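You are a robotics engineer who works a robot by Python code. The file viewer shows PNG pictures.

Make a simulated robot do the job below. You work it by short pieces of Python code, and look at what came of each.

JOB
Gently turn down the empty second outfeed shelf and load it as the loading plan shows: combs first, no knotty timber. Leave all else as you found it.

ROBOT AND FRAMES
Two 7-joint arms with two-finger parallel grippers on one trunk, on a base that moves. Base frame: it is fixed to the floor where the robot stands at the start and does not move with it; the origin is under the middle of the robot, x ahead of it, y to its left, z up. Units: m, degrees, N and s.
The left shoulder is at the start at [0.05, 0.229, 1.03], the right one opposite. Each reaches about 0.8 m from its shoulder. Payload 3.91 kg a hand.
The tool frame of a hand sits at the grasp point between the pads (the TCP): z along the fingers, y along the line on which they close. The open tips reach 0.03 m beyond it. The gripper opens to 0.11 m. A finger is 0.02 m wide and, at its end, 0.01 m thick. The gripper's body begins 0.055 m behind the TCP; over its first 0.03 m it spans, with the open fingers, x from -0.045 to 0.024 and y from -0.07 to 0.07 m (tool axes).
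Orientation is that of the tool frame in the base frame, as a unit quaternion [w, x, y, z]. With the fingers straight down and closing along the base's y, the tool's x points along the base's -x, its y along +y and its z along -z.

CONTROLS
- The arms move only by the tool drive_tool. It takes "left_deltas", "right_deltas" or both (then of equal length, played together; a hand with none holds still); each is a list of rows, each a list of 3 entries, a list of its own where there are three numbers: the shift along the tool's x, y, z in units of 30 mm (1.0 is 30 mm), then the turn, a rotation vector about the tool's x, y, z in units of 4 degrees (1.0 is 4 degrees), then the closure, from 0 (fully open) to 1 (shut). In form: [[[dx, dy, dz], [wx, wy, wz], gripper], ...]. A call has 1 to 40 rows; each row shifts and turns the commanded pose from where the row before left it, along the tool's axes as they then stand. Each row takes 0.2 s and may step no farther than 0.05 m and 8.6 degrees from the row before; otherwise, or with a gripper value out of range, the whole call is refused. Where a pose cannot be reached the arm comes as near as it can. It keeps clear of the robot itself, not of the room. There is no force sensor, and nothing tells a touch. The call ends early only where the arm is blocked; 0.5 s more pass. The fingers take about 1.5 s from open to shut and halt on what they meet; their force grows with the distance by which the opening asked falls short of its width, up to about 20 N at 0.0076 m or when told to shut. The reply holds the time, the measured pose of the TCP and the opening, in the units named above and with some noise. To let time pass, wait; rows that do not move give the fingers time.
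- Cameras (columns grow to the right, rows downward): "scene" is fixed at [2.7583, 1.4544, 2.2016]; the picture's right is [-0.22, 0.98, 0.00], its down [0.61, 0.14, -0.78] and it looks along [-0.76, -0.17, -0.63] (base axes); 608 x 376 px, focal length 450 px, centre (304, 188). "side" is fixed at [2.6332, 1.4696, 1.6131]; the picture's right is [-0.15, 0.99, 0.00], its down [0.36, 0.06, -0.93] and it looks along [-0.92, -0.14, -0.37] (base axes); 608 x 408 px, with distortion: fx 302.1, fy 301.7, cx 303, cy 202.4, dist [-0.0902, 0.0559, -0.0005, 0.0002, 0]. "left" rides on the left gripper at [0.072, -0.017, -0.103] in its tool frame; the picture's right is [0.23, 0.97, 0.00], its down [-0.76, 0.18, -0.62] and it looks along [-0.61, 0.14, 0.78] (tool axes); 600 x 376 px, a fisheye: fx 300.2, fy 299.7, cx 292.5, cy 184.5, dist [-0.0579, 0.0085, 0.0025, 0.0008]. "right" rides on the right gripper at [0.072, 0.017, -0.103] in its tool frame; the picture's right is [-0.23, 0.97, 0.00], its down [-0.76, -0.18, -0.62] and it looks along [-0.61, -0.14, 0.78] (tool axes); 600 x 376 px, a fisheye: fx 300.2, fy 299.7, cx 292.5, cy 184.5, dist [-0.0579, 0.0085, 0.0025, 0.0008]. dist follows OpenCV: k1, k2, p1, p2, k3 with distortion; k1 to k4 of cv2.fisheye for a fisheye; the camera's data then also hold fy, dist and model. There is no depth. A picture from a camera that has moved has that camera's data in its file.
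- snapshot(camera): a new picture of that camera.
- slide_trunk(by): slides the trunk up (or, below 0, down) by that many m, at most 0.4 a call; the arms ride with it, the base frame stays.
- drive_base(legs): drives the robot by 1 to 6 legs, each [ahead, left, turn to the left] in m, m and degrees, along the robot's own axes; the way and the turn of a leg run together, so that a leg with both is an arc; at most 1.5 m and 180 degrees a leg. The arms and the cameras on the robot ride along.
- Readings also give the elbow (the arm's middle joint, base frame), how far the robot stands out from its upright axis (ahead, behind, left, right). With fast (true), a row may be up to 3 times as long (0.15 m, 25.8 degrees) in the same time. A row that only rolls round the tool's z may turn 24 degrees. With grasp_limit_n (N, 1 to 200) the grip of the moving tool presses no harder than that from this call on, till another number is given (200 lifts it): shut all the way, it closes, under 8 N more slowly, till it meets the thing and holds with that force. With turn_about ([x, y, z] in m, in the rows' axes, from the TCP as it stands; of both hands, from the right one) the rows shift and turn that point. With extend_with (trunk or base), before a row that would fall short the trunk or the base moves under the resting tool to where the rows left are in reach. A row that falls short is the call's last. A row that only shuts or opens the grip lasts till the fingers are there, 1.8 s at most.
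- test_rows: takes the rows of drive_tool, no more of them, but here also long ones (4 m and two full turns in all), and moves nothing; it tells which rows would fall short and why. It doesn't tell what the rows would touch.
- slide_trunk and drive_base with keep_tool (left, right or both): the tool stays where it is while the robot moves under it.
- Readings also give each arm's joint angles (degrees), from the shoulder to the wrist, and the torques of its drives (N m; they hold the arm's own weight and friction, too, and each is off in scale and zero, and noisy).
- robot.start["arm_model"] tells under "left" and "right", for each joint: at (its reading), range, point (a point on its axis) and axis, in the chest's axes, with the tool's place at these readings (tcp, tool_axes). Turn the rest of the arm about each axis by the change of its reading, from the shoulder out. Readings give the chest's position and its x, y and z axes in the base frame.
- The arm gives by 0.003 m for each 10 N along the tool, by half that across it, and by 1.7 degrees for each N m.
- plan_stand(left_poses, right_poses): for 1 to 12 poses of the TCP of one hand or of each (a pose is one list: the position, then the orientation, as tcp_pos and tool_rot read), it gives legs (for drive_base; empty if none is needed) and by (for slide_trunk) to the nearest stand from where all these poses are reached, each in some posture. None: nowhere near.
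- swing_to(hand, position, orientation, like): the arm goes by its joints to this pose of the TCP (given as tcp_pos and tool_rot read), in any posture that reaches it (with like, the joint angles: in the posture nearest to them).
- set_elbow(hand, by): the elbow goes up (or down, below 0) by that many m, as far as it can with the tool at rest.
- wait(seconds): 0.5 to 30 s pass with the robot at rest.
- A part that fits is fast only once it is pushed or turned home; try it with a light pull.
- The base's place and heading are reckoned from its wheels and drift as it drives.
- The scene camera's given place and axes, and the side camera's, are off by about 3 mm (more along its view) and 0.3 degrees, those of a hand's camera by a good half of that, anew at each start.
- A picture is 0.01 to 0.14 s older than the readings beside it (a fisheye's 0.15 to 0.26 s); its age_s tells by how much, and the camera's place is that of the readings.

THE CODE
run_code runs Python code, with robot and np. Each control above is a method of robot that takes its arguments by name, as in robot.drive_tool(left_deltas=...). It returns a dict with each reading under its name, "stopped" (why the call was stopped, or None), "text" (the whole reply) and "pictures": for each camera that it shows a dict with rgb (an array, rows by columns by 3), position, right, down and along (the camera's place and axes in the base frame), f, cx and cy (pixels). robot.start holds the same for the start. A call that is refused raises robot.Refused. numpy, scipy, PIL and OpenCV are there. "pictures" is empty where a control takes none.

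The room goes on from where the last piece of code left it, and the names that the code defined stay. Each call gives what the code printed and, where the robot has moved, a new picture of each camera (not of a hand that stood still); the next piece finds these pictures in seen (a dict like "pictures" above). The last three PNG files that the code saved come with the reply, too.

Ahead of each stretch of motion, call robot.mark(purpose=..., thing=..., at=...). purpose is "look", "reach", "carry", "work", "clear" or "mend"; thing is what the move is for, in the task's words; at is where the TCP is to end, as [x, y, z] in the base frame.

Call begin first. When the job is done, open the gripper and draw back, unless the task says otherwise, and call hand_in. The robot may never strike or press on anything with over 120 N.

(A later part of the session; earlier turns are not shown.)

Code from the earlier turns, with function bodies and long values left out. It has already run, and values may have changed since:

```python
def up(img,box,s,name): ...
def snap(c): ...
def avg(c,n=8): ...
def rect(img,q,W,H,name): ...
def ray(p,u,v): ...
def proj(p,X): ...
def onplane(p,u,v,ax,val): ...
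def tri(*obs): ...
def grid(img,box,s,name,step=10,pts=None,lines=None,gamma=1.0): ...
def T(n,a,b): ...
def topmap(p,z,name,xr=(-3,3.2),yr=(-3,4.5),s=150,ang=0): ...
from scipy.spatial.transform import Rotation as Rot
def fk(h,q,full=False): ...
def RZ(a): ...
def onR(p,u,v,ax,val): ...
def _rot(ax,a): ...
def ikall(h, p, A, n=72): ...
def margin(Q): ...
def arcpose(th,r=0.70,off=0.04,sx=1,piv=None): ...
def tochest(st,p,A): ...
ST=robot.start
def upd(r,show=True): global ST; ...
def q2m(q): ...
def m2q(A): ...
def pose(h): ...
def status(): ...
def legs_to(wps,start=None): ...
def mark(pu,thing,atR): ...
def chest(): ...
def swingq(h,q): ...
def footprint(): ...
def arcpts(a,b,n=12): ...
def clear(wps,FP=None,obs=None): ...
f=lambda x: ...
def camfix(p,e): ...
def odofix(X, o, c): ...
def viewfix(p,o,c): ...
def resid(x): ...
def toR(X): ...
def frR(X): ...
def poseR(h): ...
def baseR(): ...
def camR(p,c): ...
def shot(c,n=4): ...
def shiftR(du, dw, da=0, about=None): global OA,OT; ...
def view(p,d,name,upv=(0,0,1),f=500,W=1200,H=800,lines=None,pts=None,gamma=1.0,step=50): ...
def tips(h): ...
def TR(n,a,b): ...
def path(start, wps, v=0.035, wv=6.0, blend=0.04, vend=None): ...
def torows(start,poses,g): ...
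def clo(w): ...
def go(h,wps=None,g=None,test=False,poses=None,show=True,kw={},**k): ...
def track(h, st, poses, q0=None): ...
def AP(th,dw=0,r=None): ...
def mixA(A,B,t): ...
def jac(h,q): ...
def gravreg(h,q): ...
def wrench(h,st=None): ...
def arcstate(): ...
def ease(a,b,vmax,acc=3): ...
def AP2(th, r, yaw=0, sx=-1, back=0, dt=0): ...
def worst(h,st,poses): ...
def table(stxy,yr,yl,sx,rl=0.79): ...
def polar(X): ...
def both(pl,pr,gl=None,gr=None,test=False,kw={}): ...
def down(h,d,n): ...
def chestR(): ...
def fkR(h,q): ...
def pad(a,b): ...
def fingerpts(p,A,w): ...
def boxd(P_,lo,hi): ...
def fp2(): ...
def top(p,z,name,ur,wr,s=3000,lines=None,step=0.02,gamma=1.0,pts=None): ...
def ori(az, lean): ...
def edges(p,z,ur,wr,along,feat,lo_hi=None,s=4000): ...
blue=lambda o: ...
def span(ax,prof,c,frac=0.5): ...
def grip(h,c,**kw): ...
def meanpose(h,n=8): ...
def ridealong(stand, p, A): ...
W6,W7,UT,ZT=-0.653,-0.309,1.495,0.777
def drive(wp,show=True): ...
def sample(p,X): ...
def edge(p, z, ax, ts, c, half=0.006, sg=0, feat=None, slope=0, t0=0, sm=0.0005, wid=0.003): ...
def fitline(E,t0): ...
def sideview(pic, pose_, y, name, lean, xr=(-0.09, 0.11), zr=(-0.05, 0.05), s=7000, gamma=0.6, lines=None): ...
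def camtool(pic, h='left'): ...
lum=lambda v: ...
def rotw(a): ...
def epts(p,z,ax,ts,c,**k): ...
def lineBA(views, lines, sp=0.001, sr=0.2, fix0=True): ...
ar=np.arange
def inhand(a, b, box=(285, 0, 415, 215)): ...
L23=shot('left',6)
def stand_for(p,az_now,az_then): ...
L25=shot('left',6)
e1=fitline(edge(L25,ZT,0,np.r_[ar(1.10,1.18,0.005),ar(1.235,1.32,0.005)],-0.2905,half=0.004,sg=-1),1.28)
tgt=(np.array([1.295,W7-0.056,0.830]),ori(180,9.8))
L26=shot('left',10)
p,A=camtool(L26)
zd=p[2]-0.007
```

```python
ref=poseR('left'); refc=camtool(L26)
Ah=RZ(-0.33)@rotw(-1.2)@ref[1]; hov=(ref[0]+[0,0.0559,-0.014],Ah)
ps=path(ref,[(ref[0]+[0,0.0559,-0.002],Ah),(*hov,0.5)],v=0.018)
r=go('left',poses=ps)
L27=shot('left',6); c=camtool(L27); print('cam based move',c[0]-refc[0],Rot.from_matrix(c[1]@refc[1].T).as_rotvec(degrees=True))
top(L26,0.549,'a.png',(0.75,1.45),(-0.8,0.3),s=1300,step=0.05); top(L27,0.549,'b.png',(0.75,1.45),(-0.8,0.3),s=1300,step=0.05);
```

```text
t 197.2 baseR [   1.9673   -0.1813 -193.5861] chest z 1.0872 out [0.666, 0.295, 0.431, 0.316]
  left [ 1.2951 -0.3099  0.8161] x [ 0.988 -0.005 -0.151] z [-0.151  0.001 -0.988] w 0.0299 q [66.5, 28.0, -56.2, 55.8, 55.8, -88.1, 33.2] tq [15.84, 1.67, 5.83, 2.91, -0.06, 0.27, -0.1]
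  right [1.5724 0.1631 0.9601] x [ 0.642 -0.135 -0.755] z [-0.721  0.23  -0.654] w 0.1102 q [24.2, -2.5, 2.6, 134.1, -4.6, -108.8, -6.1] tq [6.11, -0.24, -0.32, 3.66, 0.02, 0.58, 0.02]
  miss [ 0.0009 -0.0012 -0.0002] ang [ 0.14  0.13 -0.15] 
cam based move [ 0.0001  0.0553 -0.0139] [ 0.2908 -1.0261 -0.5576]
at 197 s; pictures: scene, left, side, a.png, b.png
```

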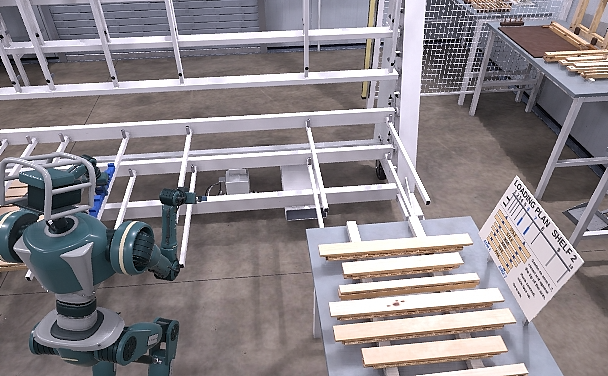

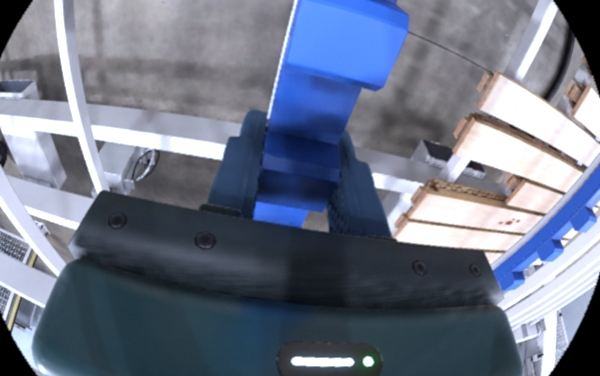

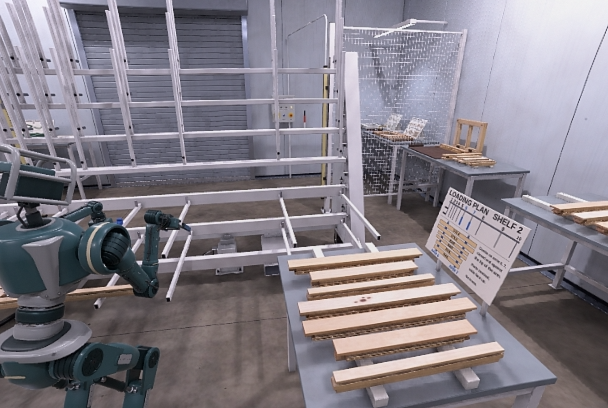

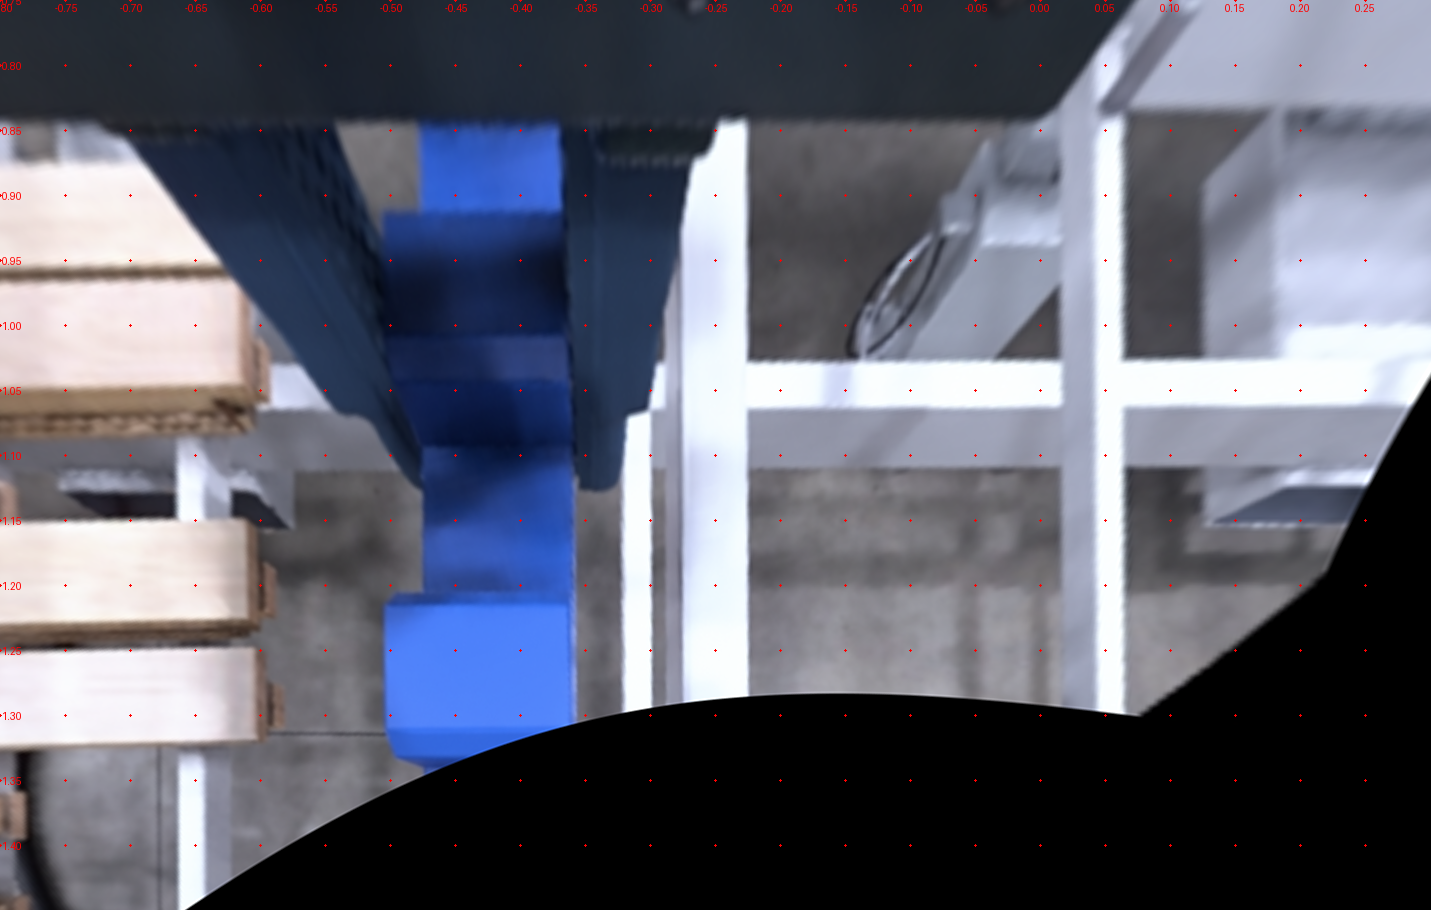

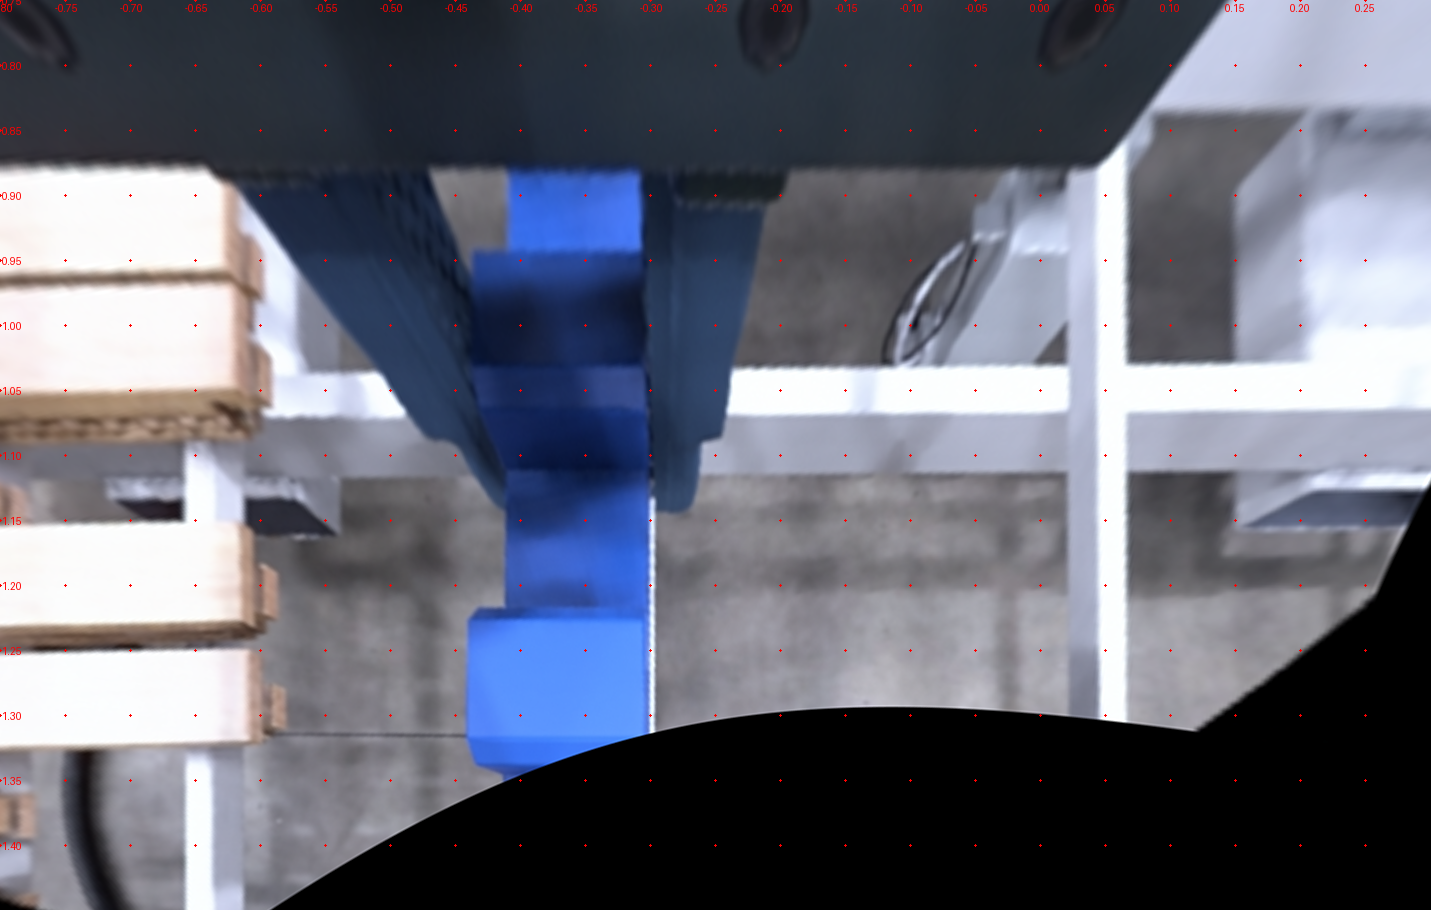

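```python
z1=0.549
lines=[
(0,0.066,z1,0.003,0.4,{0:epts(L26,z1,0,np.r_[ar(0.88,1.02,0.01),ar(1.12,1.29,0.01)],0.066,half=0.006,sg=-1),1:epts(L27,z1,0,np.r_[ar(0.90,1.02,0.01),ar(1.12,1.29,0.01)],0.067,half=0.006,sg=-1)}),
(0,-0.30,z1,0.003,0.4,{0:epts(L26,z1,0,ar(1.14,1.29,0.006),-0.2995,half=0.004,sg=-1),1:epts(L27,z1,0,ar(1.15,1.30,0.006),-0.297,half=0.004,sg=-1)}),
(0,-0.66,z1,0.003,0.4,{0:epts(L26,z1,0,np.r_[ar(1.095,1.14,0.01),ar(1.335,1.43,0.008)],-0.663,half=0.006,sg=1),1:epts(L27,z1,0,np.r_[ar(1.10,1.14,0.01),ar(1.335,1.44,0.008)],-0.658,half=0.006,sg=1)}),
(0,-0.638,0.762,0.003,0.4,{0:epts(L26,0.762,0,ar(1.22,1.36,0.006),-0.640,half=0.012,feat=blue,sg=-1,sm=0.001),1:epts(L27,0.762,0,ar(1.22,1.34,0.006),-0.636,half=0.016,feat=blue,sg=-1,sm=0.001)}),
(1,0.80,0.32,0.01,0.4,{0:epts(L26,z1,1,np.r_[ar(-0.215,-0.15,0.01),ar(-0.02,0.01,0.01),ar(0.075,0.12,0.01)],1.027,half=0.008,sg=1),1:epts(L27,z1,1,np.r_[ar(-0.225,-0.13,0.01),ar(-0.04,0.0,0.01),ar(0.075,0.14,0.01)],1.032,half=0.008,sg=1)}),
(1,0.85,0.32,0.01,0.4,{0:epts(L26,z1,1,np.r_[ar(-0.585,-0.555,0.01),ar(-0.215,0.01,0.01),ar(0.075,0.26,0.01)],1.064,half=0.008,sg=-1),1:epts(L27,z1,1,np.r_[ar(-0.585,-0.5,0.01),ar(-0.225,0.01,0.01),ar(0.075,0.28,0.01)],1.068,half=0.008,sg=-1)}),
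]
cor=lineBA([L26,L27],lines,sp=0.001,sr=0.25)
def corrected(pic,v):
    q=camfix(pic,v); return camtool(q)
c=corrected(L27,cor[1]); print('true move',c[0]-refc[0],Rot.from_matrix(c[1]@refc[1].T).as_rotvec(degrees=True))
```

```text
0 0.06368 0.12 0.3 32 32
    0 0.06593 -0.02 0.25 29 29
    0 -0.29913 0.13 0.11 25 26
    0 -0.29666 -0.07 0.06 24 26
    0 -0.66336 0.28 0.13 16 17
    0 -0.6577 0.14 0.08 15 18
    0 -0.63663 0.33 0.08 24 24
    0 -0.62591 0.31 0.09 21 21
    1 1.02754 -0.35 0.37 14 15
    1 1.03122 -0.65 0.44 21 21
    1 1.06288 -0.21 0.71 45 45
    1 1.06751 -0.42 0.69 53 54
cost 13.011198189620984
view 0 [-0. -0. -0.] [-0.  0. -0.] +- [0. 0. 0.] [0. 0. 0.]
view 1 [-0.303  0.023  0.05 ] [ 0.11 -0.17  1.63] +- [0.06 0.06 0.07] [0.9  0.71 0.43]
0 0.063 0.5498 [0.04 0.01]
0 -0.2988 0.548 [0.04 0.09]
0 -0.6623 0.5499 [ 0.15 -0.1 ]
0 -0.6422 0.7587 [ 0.1  -0.09]
1 0.8118 0.3225 [-0.17  0.2 ]
1 0.8641 0.3171 [-0.13  0.09]
true move [ 0.0002  0.0545 -0.0121] [-0.0122 -1.0041 -0.5052]
at 197 s; pictures: none, as the robot has not moved
```

```python
s=poseR('left'); A1=RZ(0.17)@s[1]
ps=[(s[0]+[0,0.0013,-d],A1) for d in (0.002,0.005,0.008,0.011,0.014,0.017,0.019)]
r=go('left',poses=ps); wrench('left')
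L28=shot('left',4); sh=inhand(L27,L28); print(sh)
grid(np.hstack([L27['rgb'][:240,220:430],L28['rgb'][:240,220:430]]),(0,0,420,240),3.5,'a.png',step=20,gamma=0.6)
```

```text
t 198.9 baseR [   1.9673   -0.1813 -193.5861] chest z 1.0889 out [0.666, 0.295, 0.428, 0.316]
  left [ 1.2956 -0.31    0.797 ] x [ 0.989  0.001 -0.151] z [-0.151  0.002 -0.988] w 0.0299 q [65.0, 27.4, -56.4, 54.5, 55.1, -86.1, 33.1] tq [15.29, -0.29, 5.69, 3.59, 0.33, 0.3, -0.09]
  right [1.5723 0.163  0.9601] x [ 0.642 -0.134 -0.755] z [-0.721  0.232 -0.653] w 0.1102 q [24.2, -2.5, 2.6, 134.1, -4.6, -108.8, -6.0] tq [6.44, 0.06, -0.59, 3.37, 0.1, 0.6, -0.01]
  miss [ 0.0005 -0.0014 -0.0001] ang [ 0.14 -0.01  0.18] 
  force on hand room [-0.6 -1.7 -2. ] tool [-0.3  1.7  2.1] moment tool [-0.5  -0.22 -0.08]
[ 0.02 -0.56]
at 199 s; pictures: scene, left, side, a.png
```

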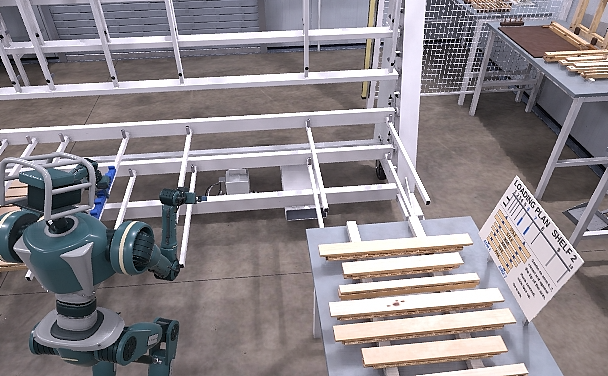

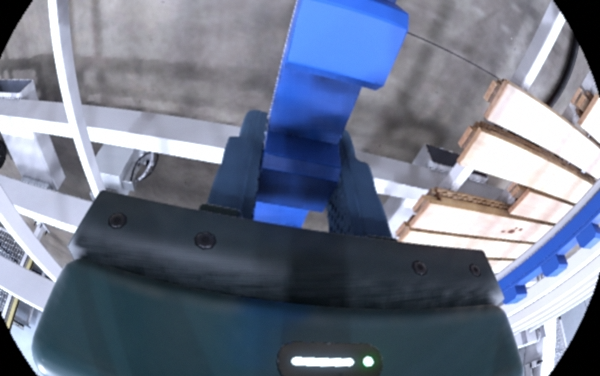

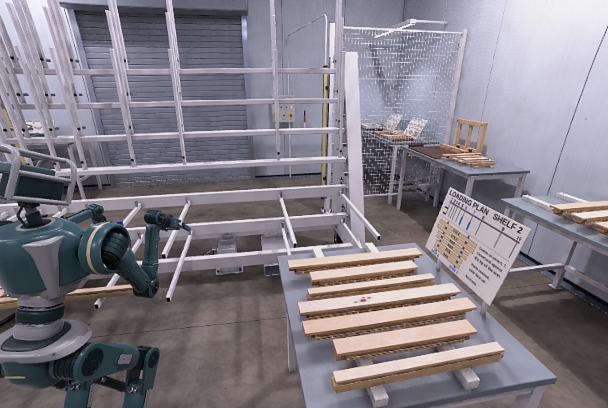

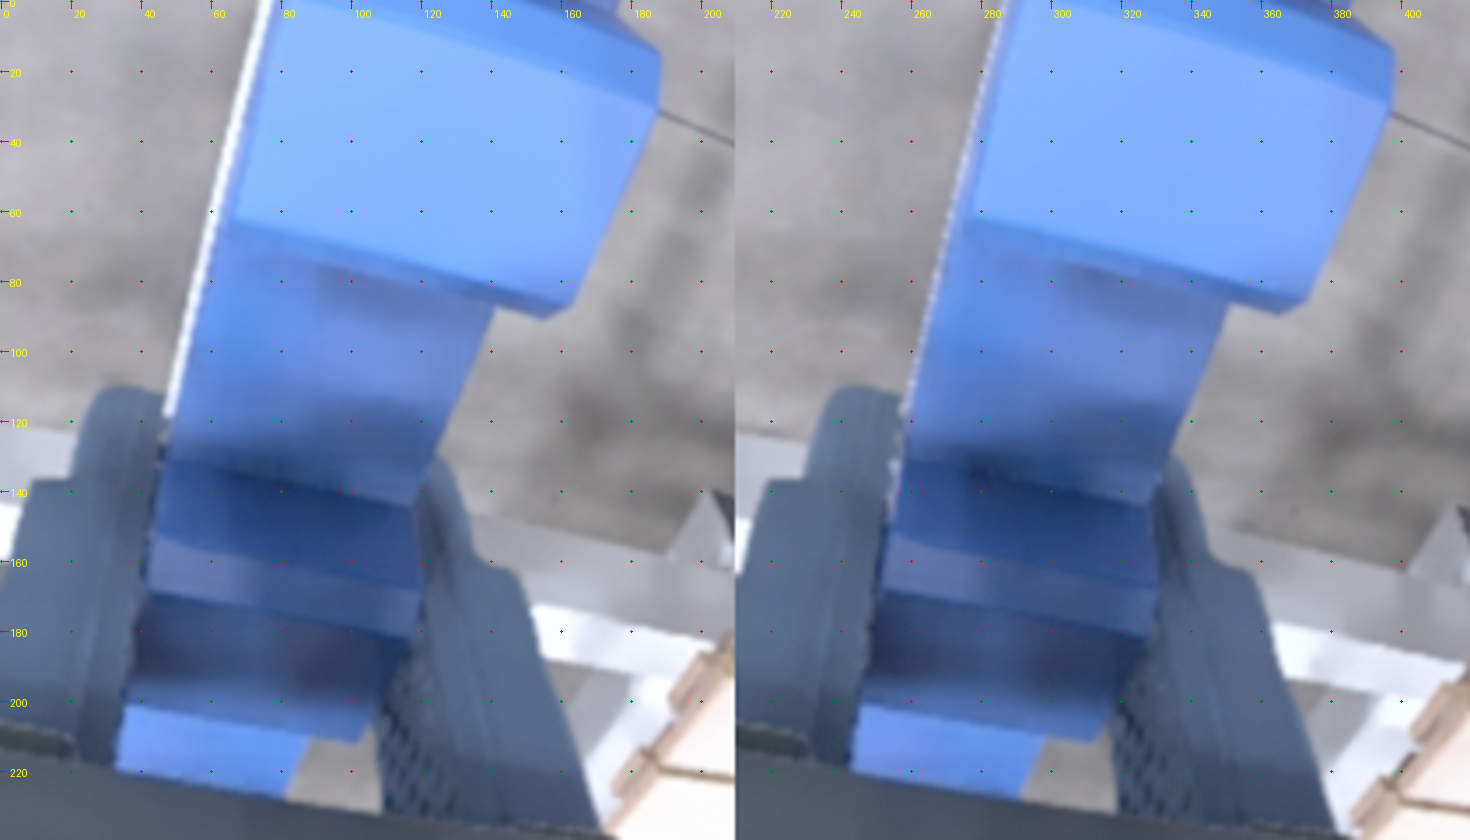

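```python
s=poseR('left'); A3=rotw(1.3)@s[1]
ps=[(s[0]+[0,0,-0.010*k],rotw(1.3*k)@s[1]) for k in (0.15,0.4,0.65,0.85,1.0)]+[(s[0]+[-d,0,-0.010],A3) for d in (0.003,0.008,0.013,0.018,0.022,0.025,0.027)]
r=go('left',poses=ps); wrench('left')
L29=shot('left',4); print(inhand(L28,L29))
```

```text
t 201.7 baseR [   1.9673   -0.1813 -193.5861] chest z 1.0854 out [0.687, 0.295, 0.401, 0.316]
  left [ 1.274  -0.309   0.7854] x [ 0.988  0.001 -0.156] z [-0.156 -0.001 -0.988] w 0.0299 q [68.3, 22.7, -58.9, 42.2, 56.1, -81.4, 28.1] tq [20.11, -1.18, 5.64, 3.92, -0.72, 3.72, -0.03]
  right [1.5739 0.1628 0.9591] x [ 0.641 -0.131 -0.757] z [-0.723  0.228 -0.652] w 0.1102 q [24.5, -2.5, 2.6, 134.1, -4.6, -109.1, -6.1] tq [6.23, -0.2, -0.33, 3.36, 0.11, 0.54, -0.06]
  miss [ 0.0054  0.0009 -0.0016] ang [-0.19 -1.04  0.02] 
  force on hand room [18.5 -6.1  1.7] tool [18.   6.1 -4.6] moment tool [-0.34 -0.13 -0.03]
[ 0.38 -0.13]
at 202 s; pictures: scene, left, side
```

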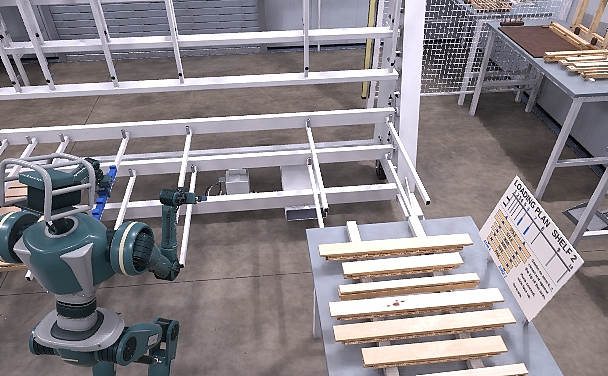

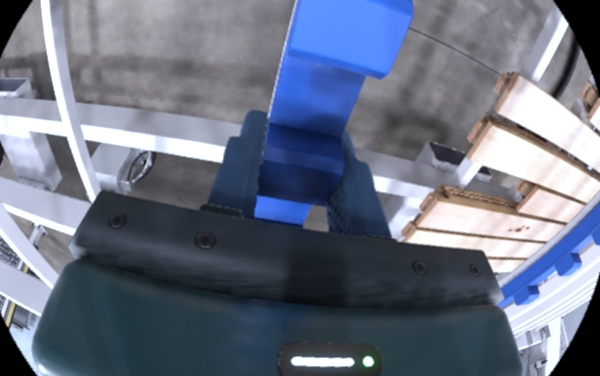

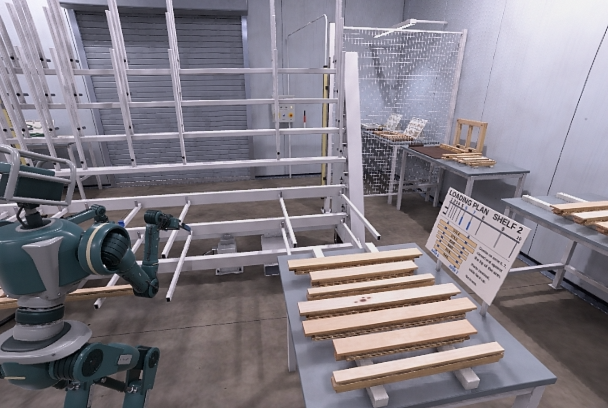

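```python
S30=shot('scene',8); D30=shot('side',8)
top(S30,0.883,'a.png',(1.78,2.52),(0.6,1.42),s=1700,step=0.05); top(D30,0.883,'b.png',(1.78,2.52),(0.6,1.42),s=1700,step=0.05)
top(L23,0.883,'c.png',(1.80,2.2),(0.86,1.2),s=3000,step=0.02);
```

```text
at 202 s; pictures: a.png, b.png, c.png
```

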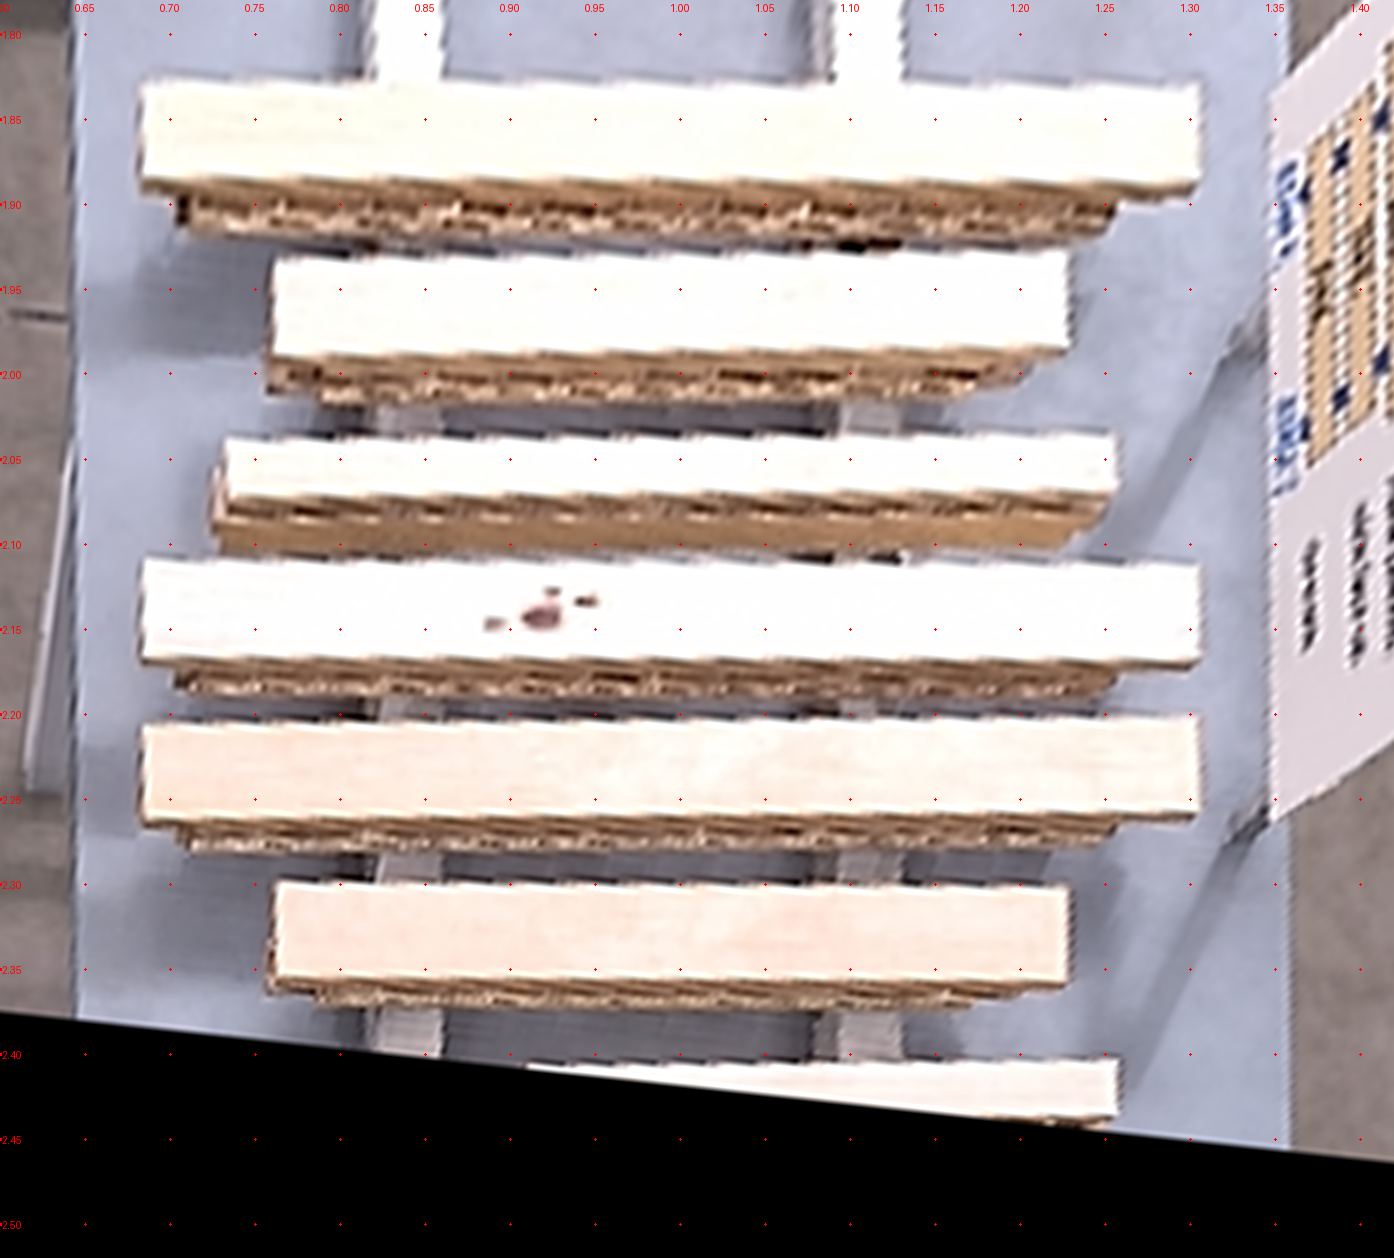

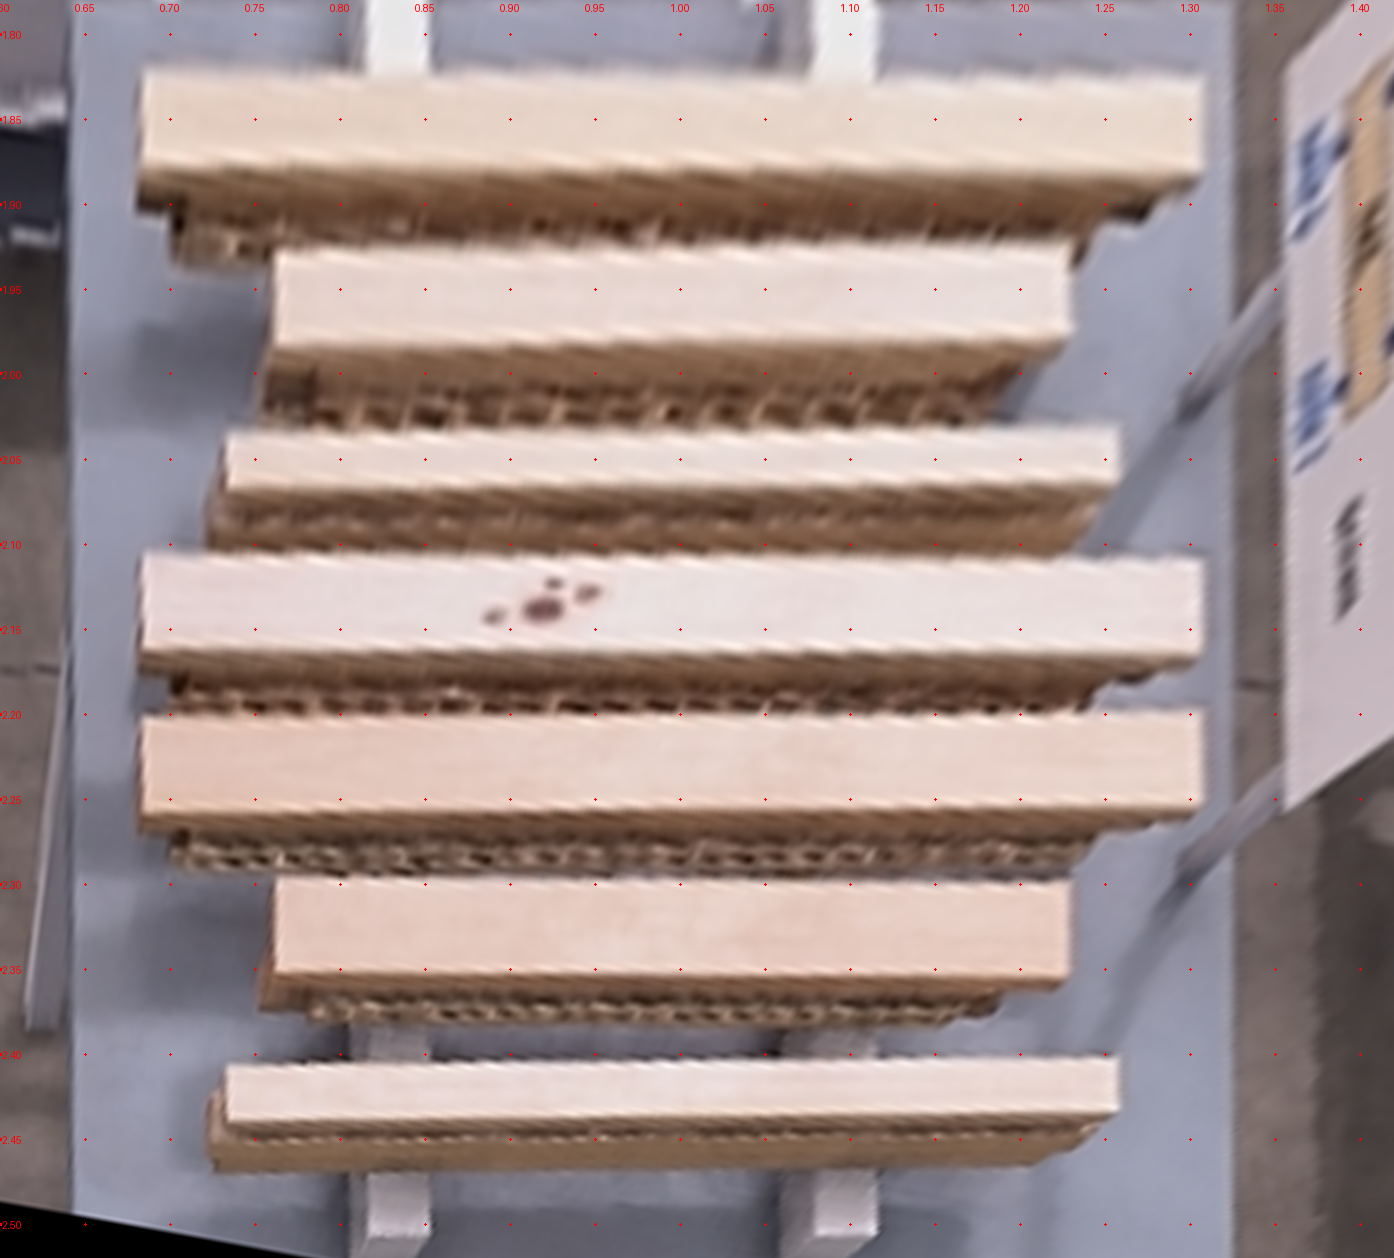

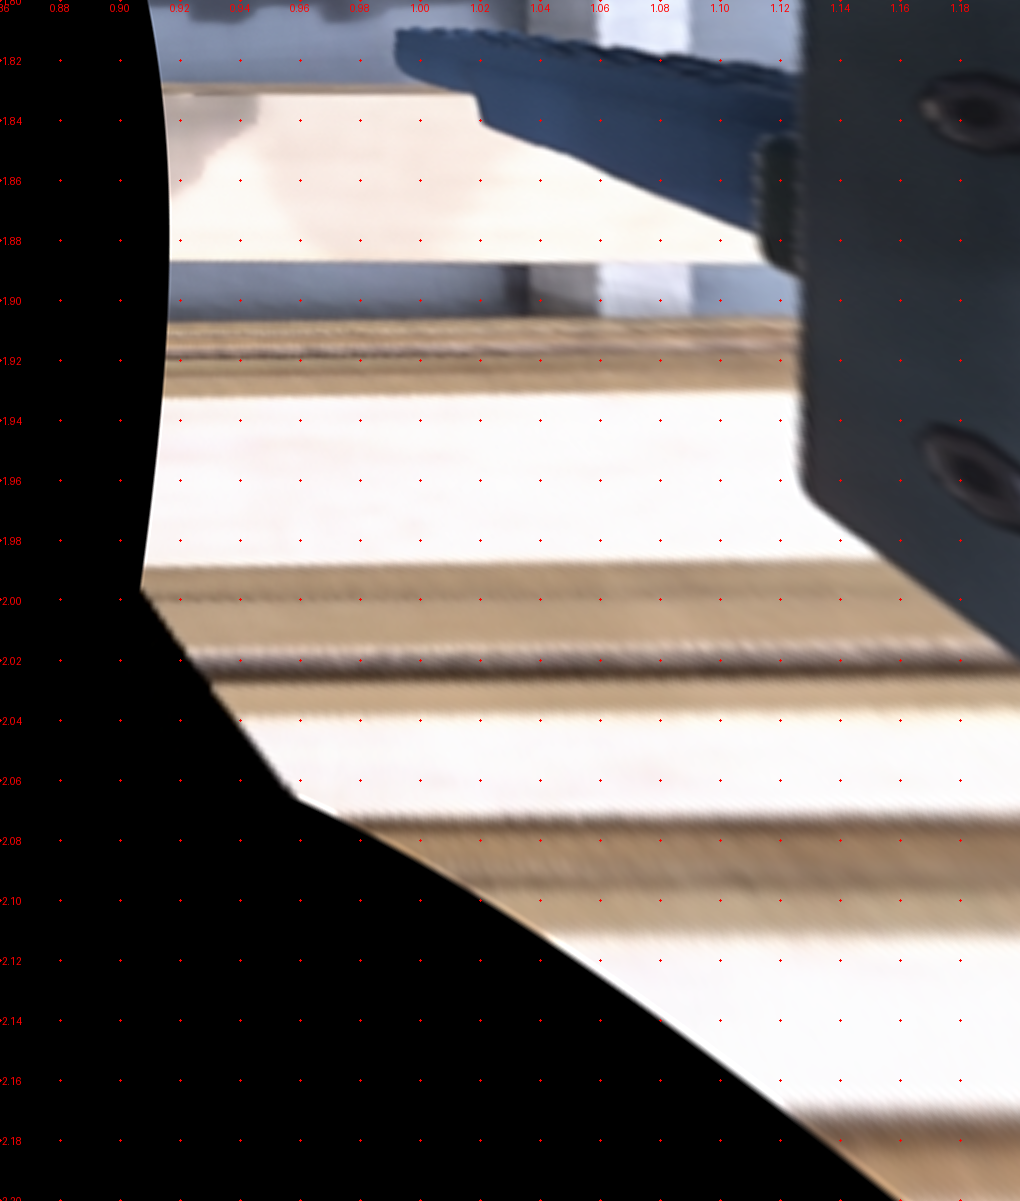

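```python
status()
print(ST.keys())
```

```text
t 201.7 baseR [   1.9673   -0.1813 -193.5861] chest z 1.0854 out [0.687, 0.295, 0.401, 0.316]
  left [ 1.274  -0.309   0.7854] x [ 0.988  0.001 -0.156] z [-0.156 -0.001 -0.988] w 0.0299 q [68.3, 22.7, -58.9, 42.2, 56.1, -81.4, 28.1] tq [20.11, -1.18, 5.64, 3.92, -0.72, 3.72, -0.03]
  right [1.5739 0.1628 0.9591] x [ 0.641 -0.131 -0.757] z [-0.723  0.228 -0.652] w 0.1102 q [24.5, -2.5, 2.6, 134.1, -4.6, -109.1, -6.1] tq [6.23, -0.2, -0.33, 3.36, 0.11, 0.54, -0.06]
dict_keys(['stopped', 'text', 'clock', 'left_tcp_pos', 'left_tool_rot', 'left_grip_width', 'left_joint angles', 'left_joint torques', 'left_elbow', 'right_tcp_pos', 'right_tool_rot', 'right_grip_width', 'right_joint angles', 'right_joint torques', 'right_elbow', "left joints allow a turn about the tool's z of", 'trunk travel left (down, up)', 'robot x, y, heading', 'stands out', 'chest position', 'chest axes', 'pictures'])
at 202 s; pictures: none, as the robot has not moved
```

```python
from PIL import Image
Ps=shot('scene',4); Pd=shot('side',4); Pl=shot('left',4)
for n,p in [('scene',Ps),('side',Pd),('left',Pl)]:
    im=Image.fromarray(np.clip(p['rgb'],0,255).astype(np.uint8)); im=im.resize((im.width*2,im.height*2),Image.LANCZOS); im.save(f'{n}.png')
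print(ST['text'])
```

```text
clock: 201.7
left_tcp_pos: [1.3107, 0.0538, 0.7854]
left_tool_rot: [0.013, 0.984, 0.159, -0.077]
left_grip_width: 0.0299
left_joint angles: [68.3, 22.7, -58.9, 42.2, 56.1, -81.4, 28.1]
left_joint torques: [20.11, -1.18, 5.64, 3.92, -0.72, 3.72, -0.03]
left_elbow: [1.6347, 0.0324, 0.9873]
right_tcp_pos: [1.4474, 0.5959, 0.9591]
right_tool_rot: [-0.011, 0.908, 0.037, -0.417]
right_grip_width: 0.1102
right_joint angles: [24.5, -2.5, 2.6, 134.1, -4.6, -109.1, -6.1]
right_joint torques: [6.23, -0.2, -0.33, 3.36, 0.11, 0.54, -0.06]
right_elbow: [1.7181, 0.5911, 0.8098]
left joints allow a turn about the tool's z of: [200.0, -150.0]
trunk travel left (down, up): [-0.307, 0.196]
robot x, y, heading: [1.9289, 0.3926, -175.3]
stands out: [0.687, 0.295, 0.401, 0.316]
chest position: [1.9335, 0.3899, 1.0854]
chest axes: [[-0.9964, -0.0845, 0.0014], [0.0845, -0.9964, -0.0002], [0.0014, -0.0001, 1.0]]
at 202 s; pictures: scene.png, side.png, left.png
```

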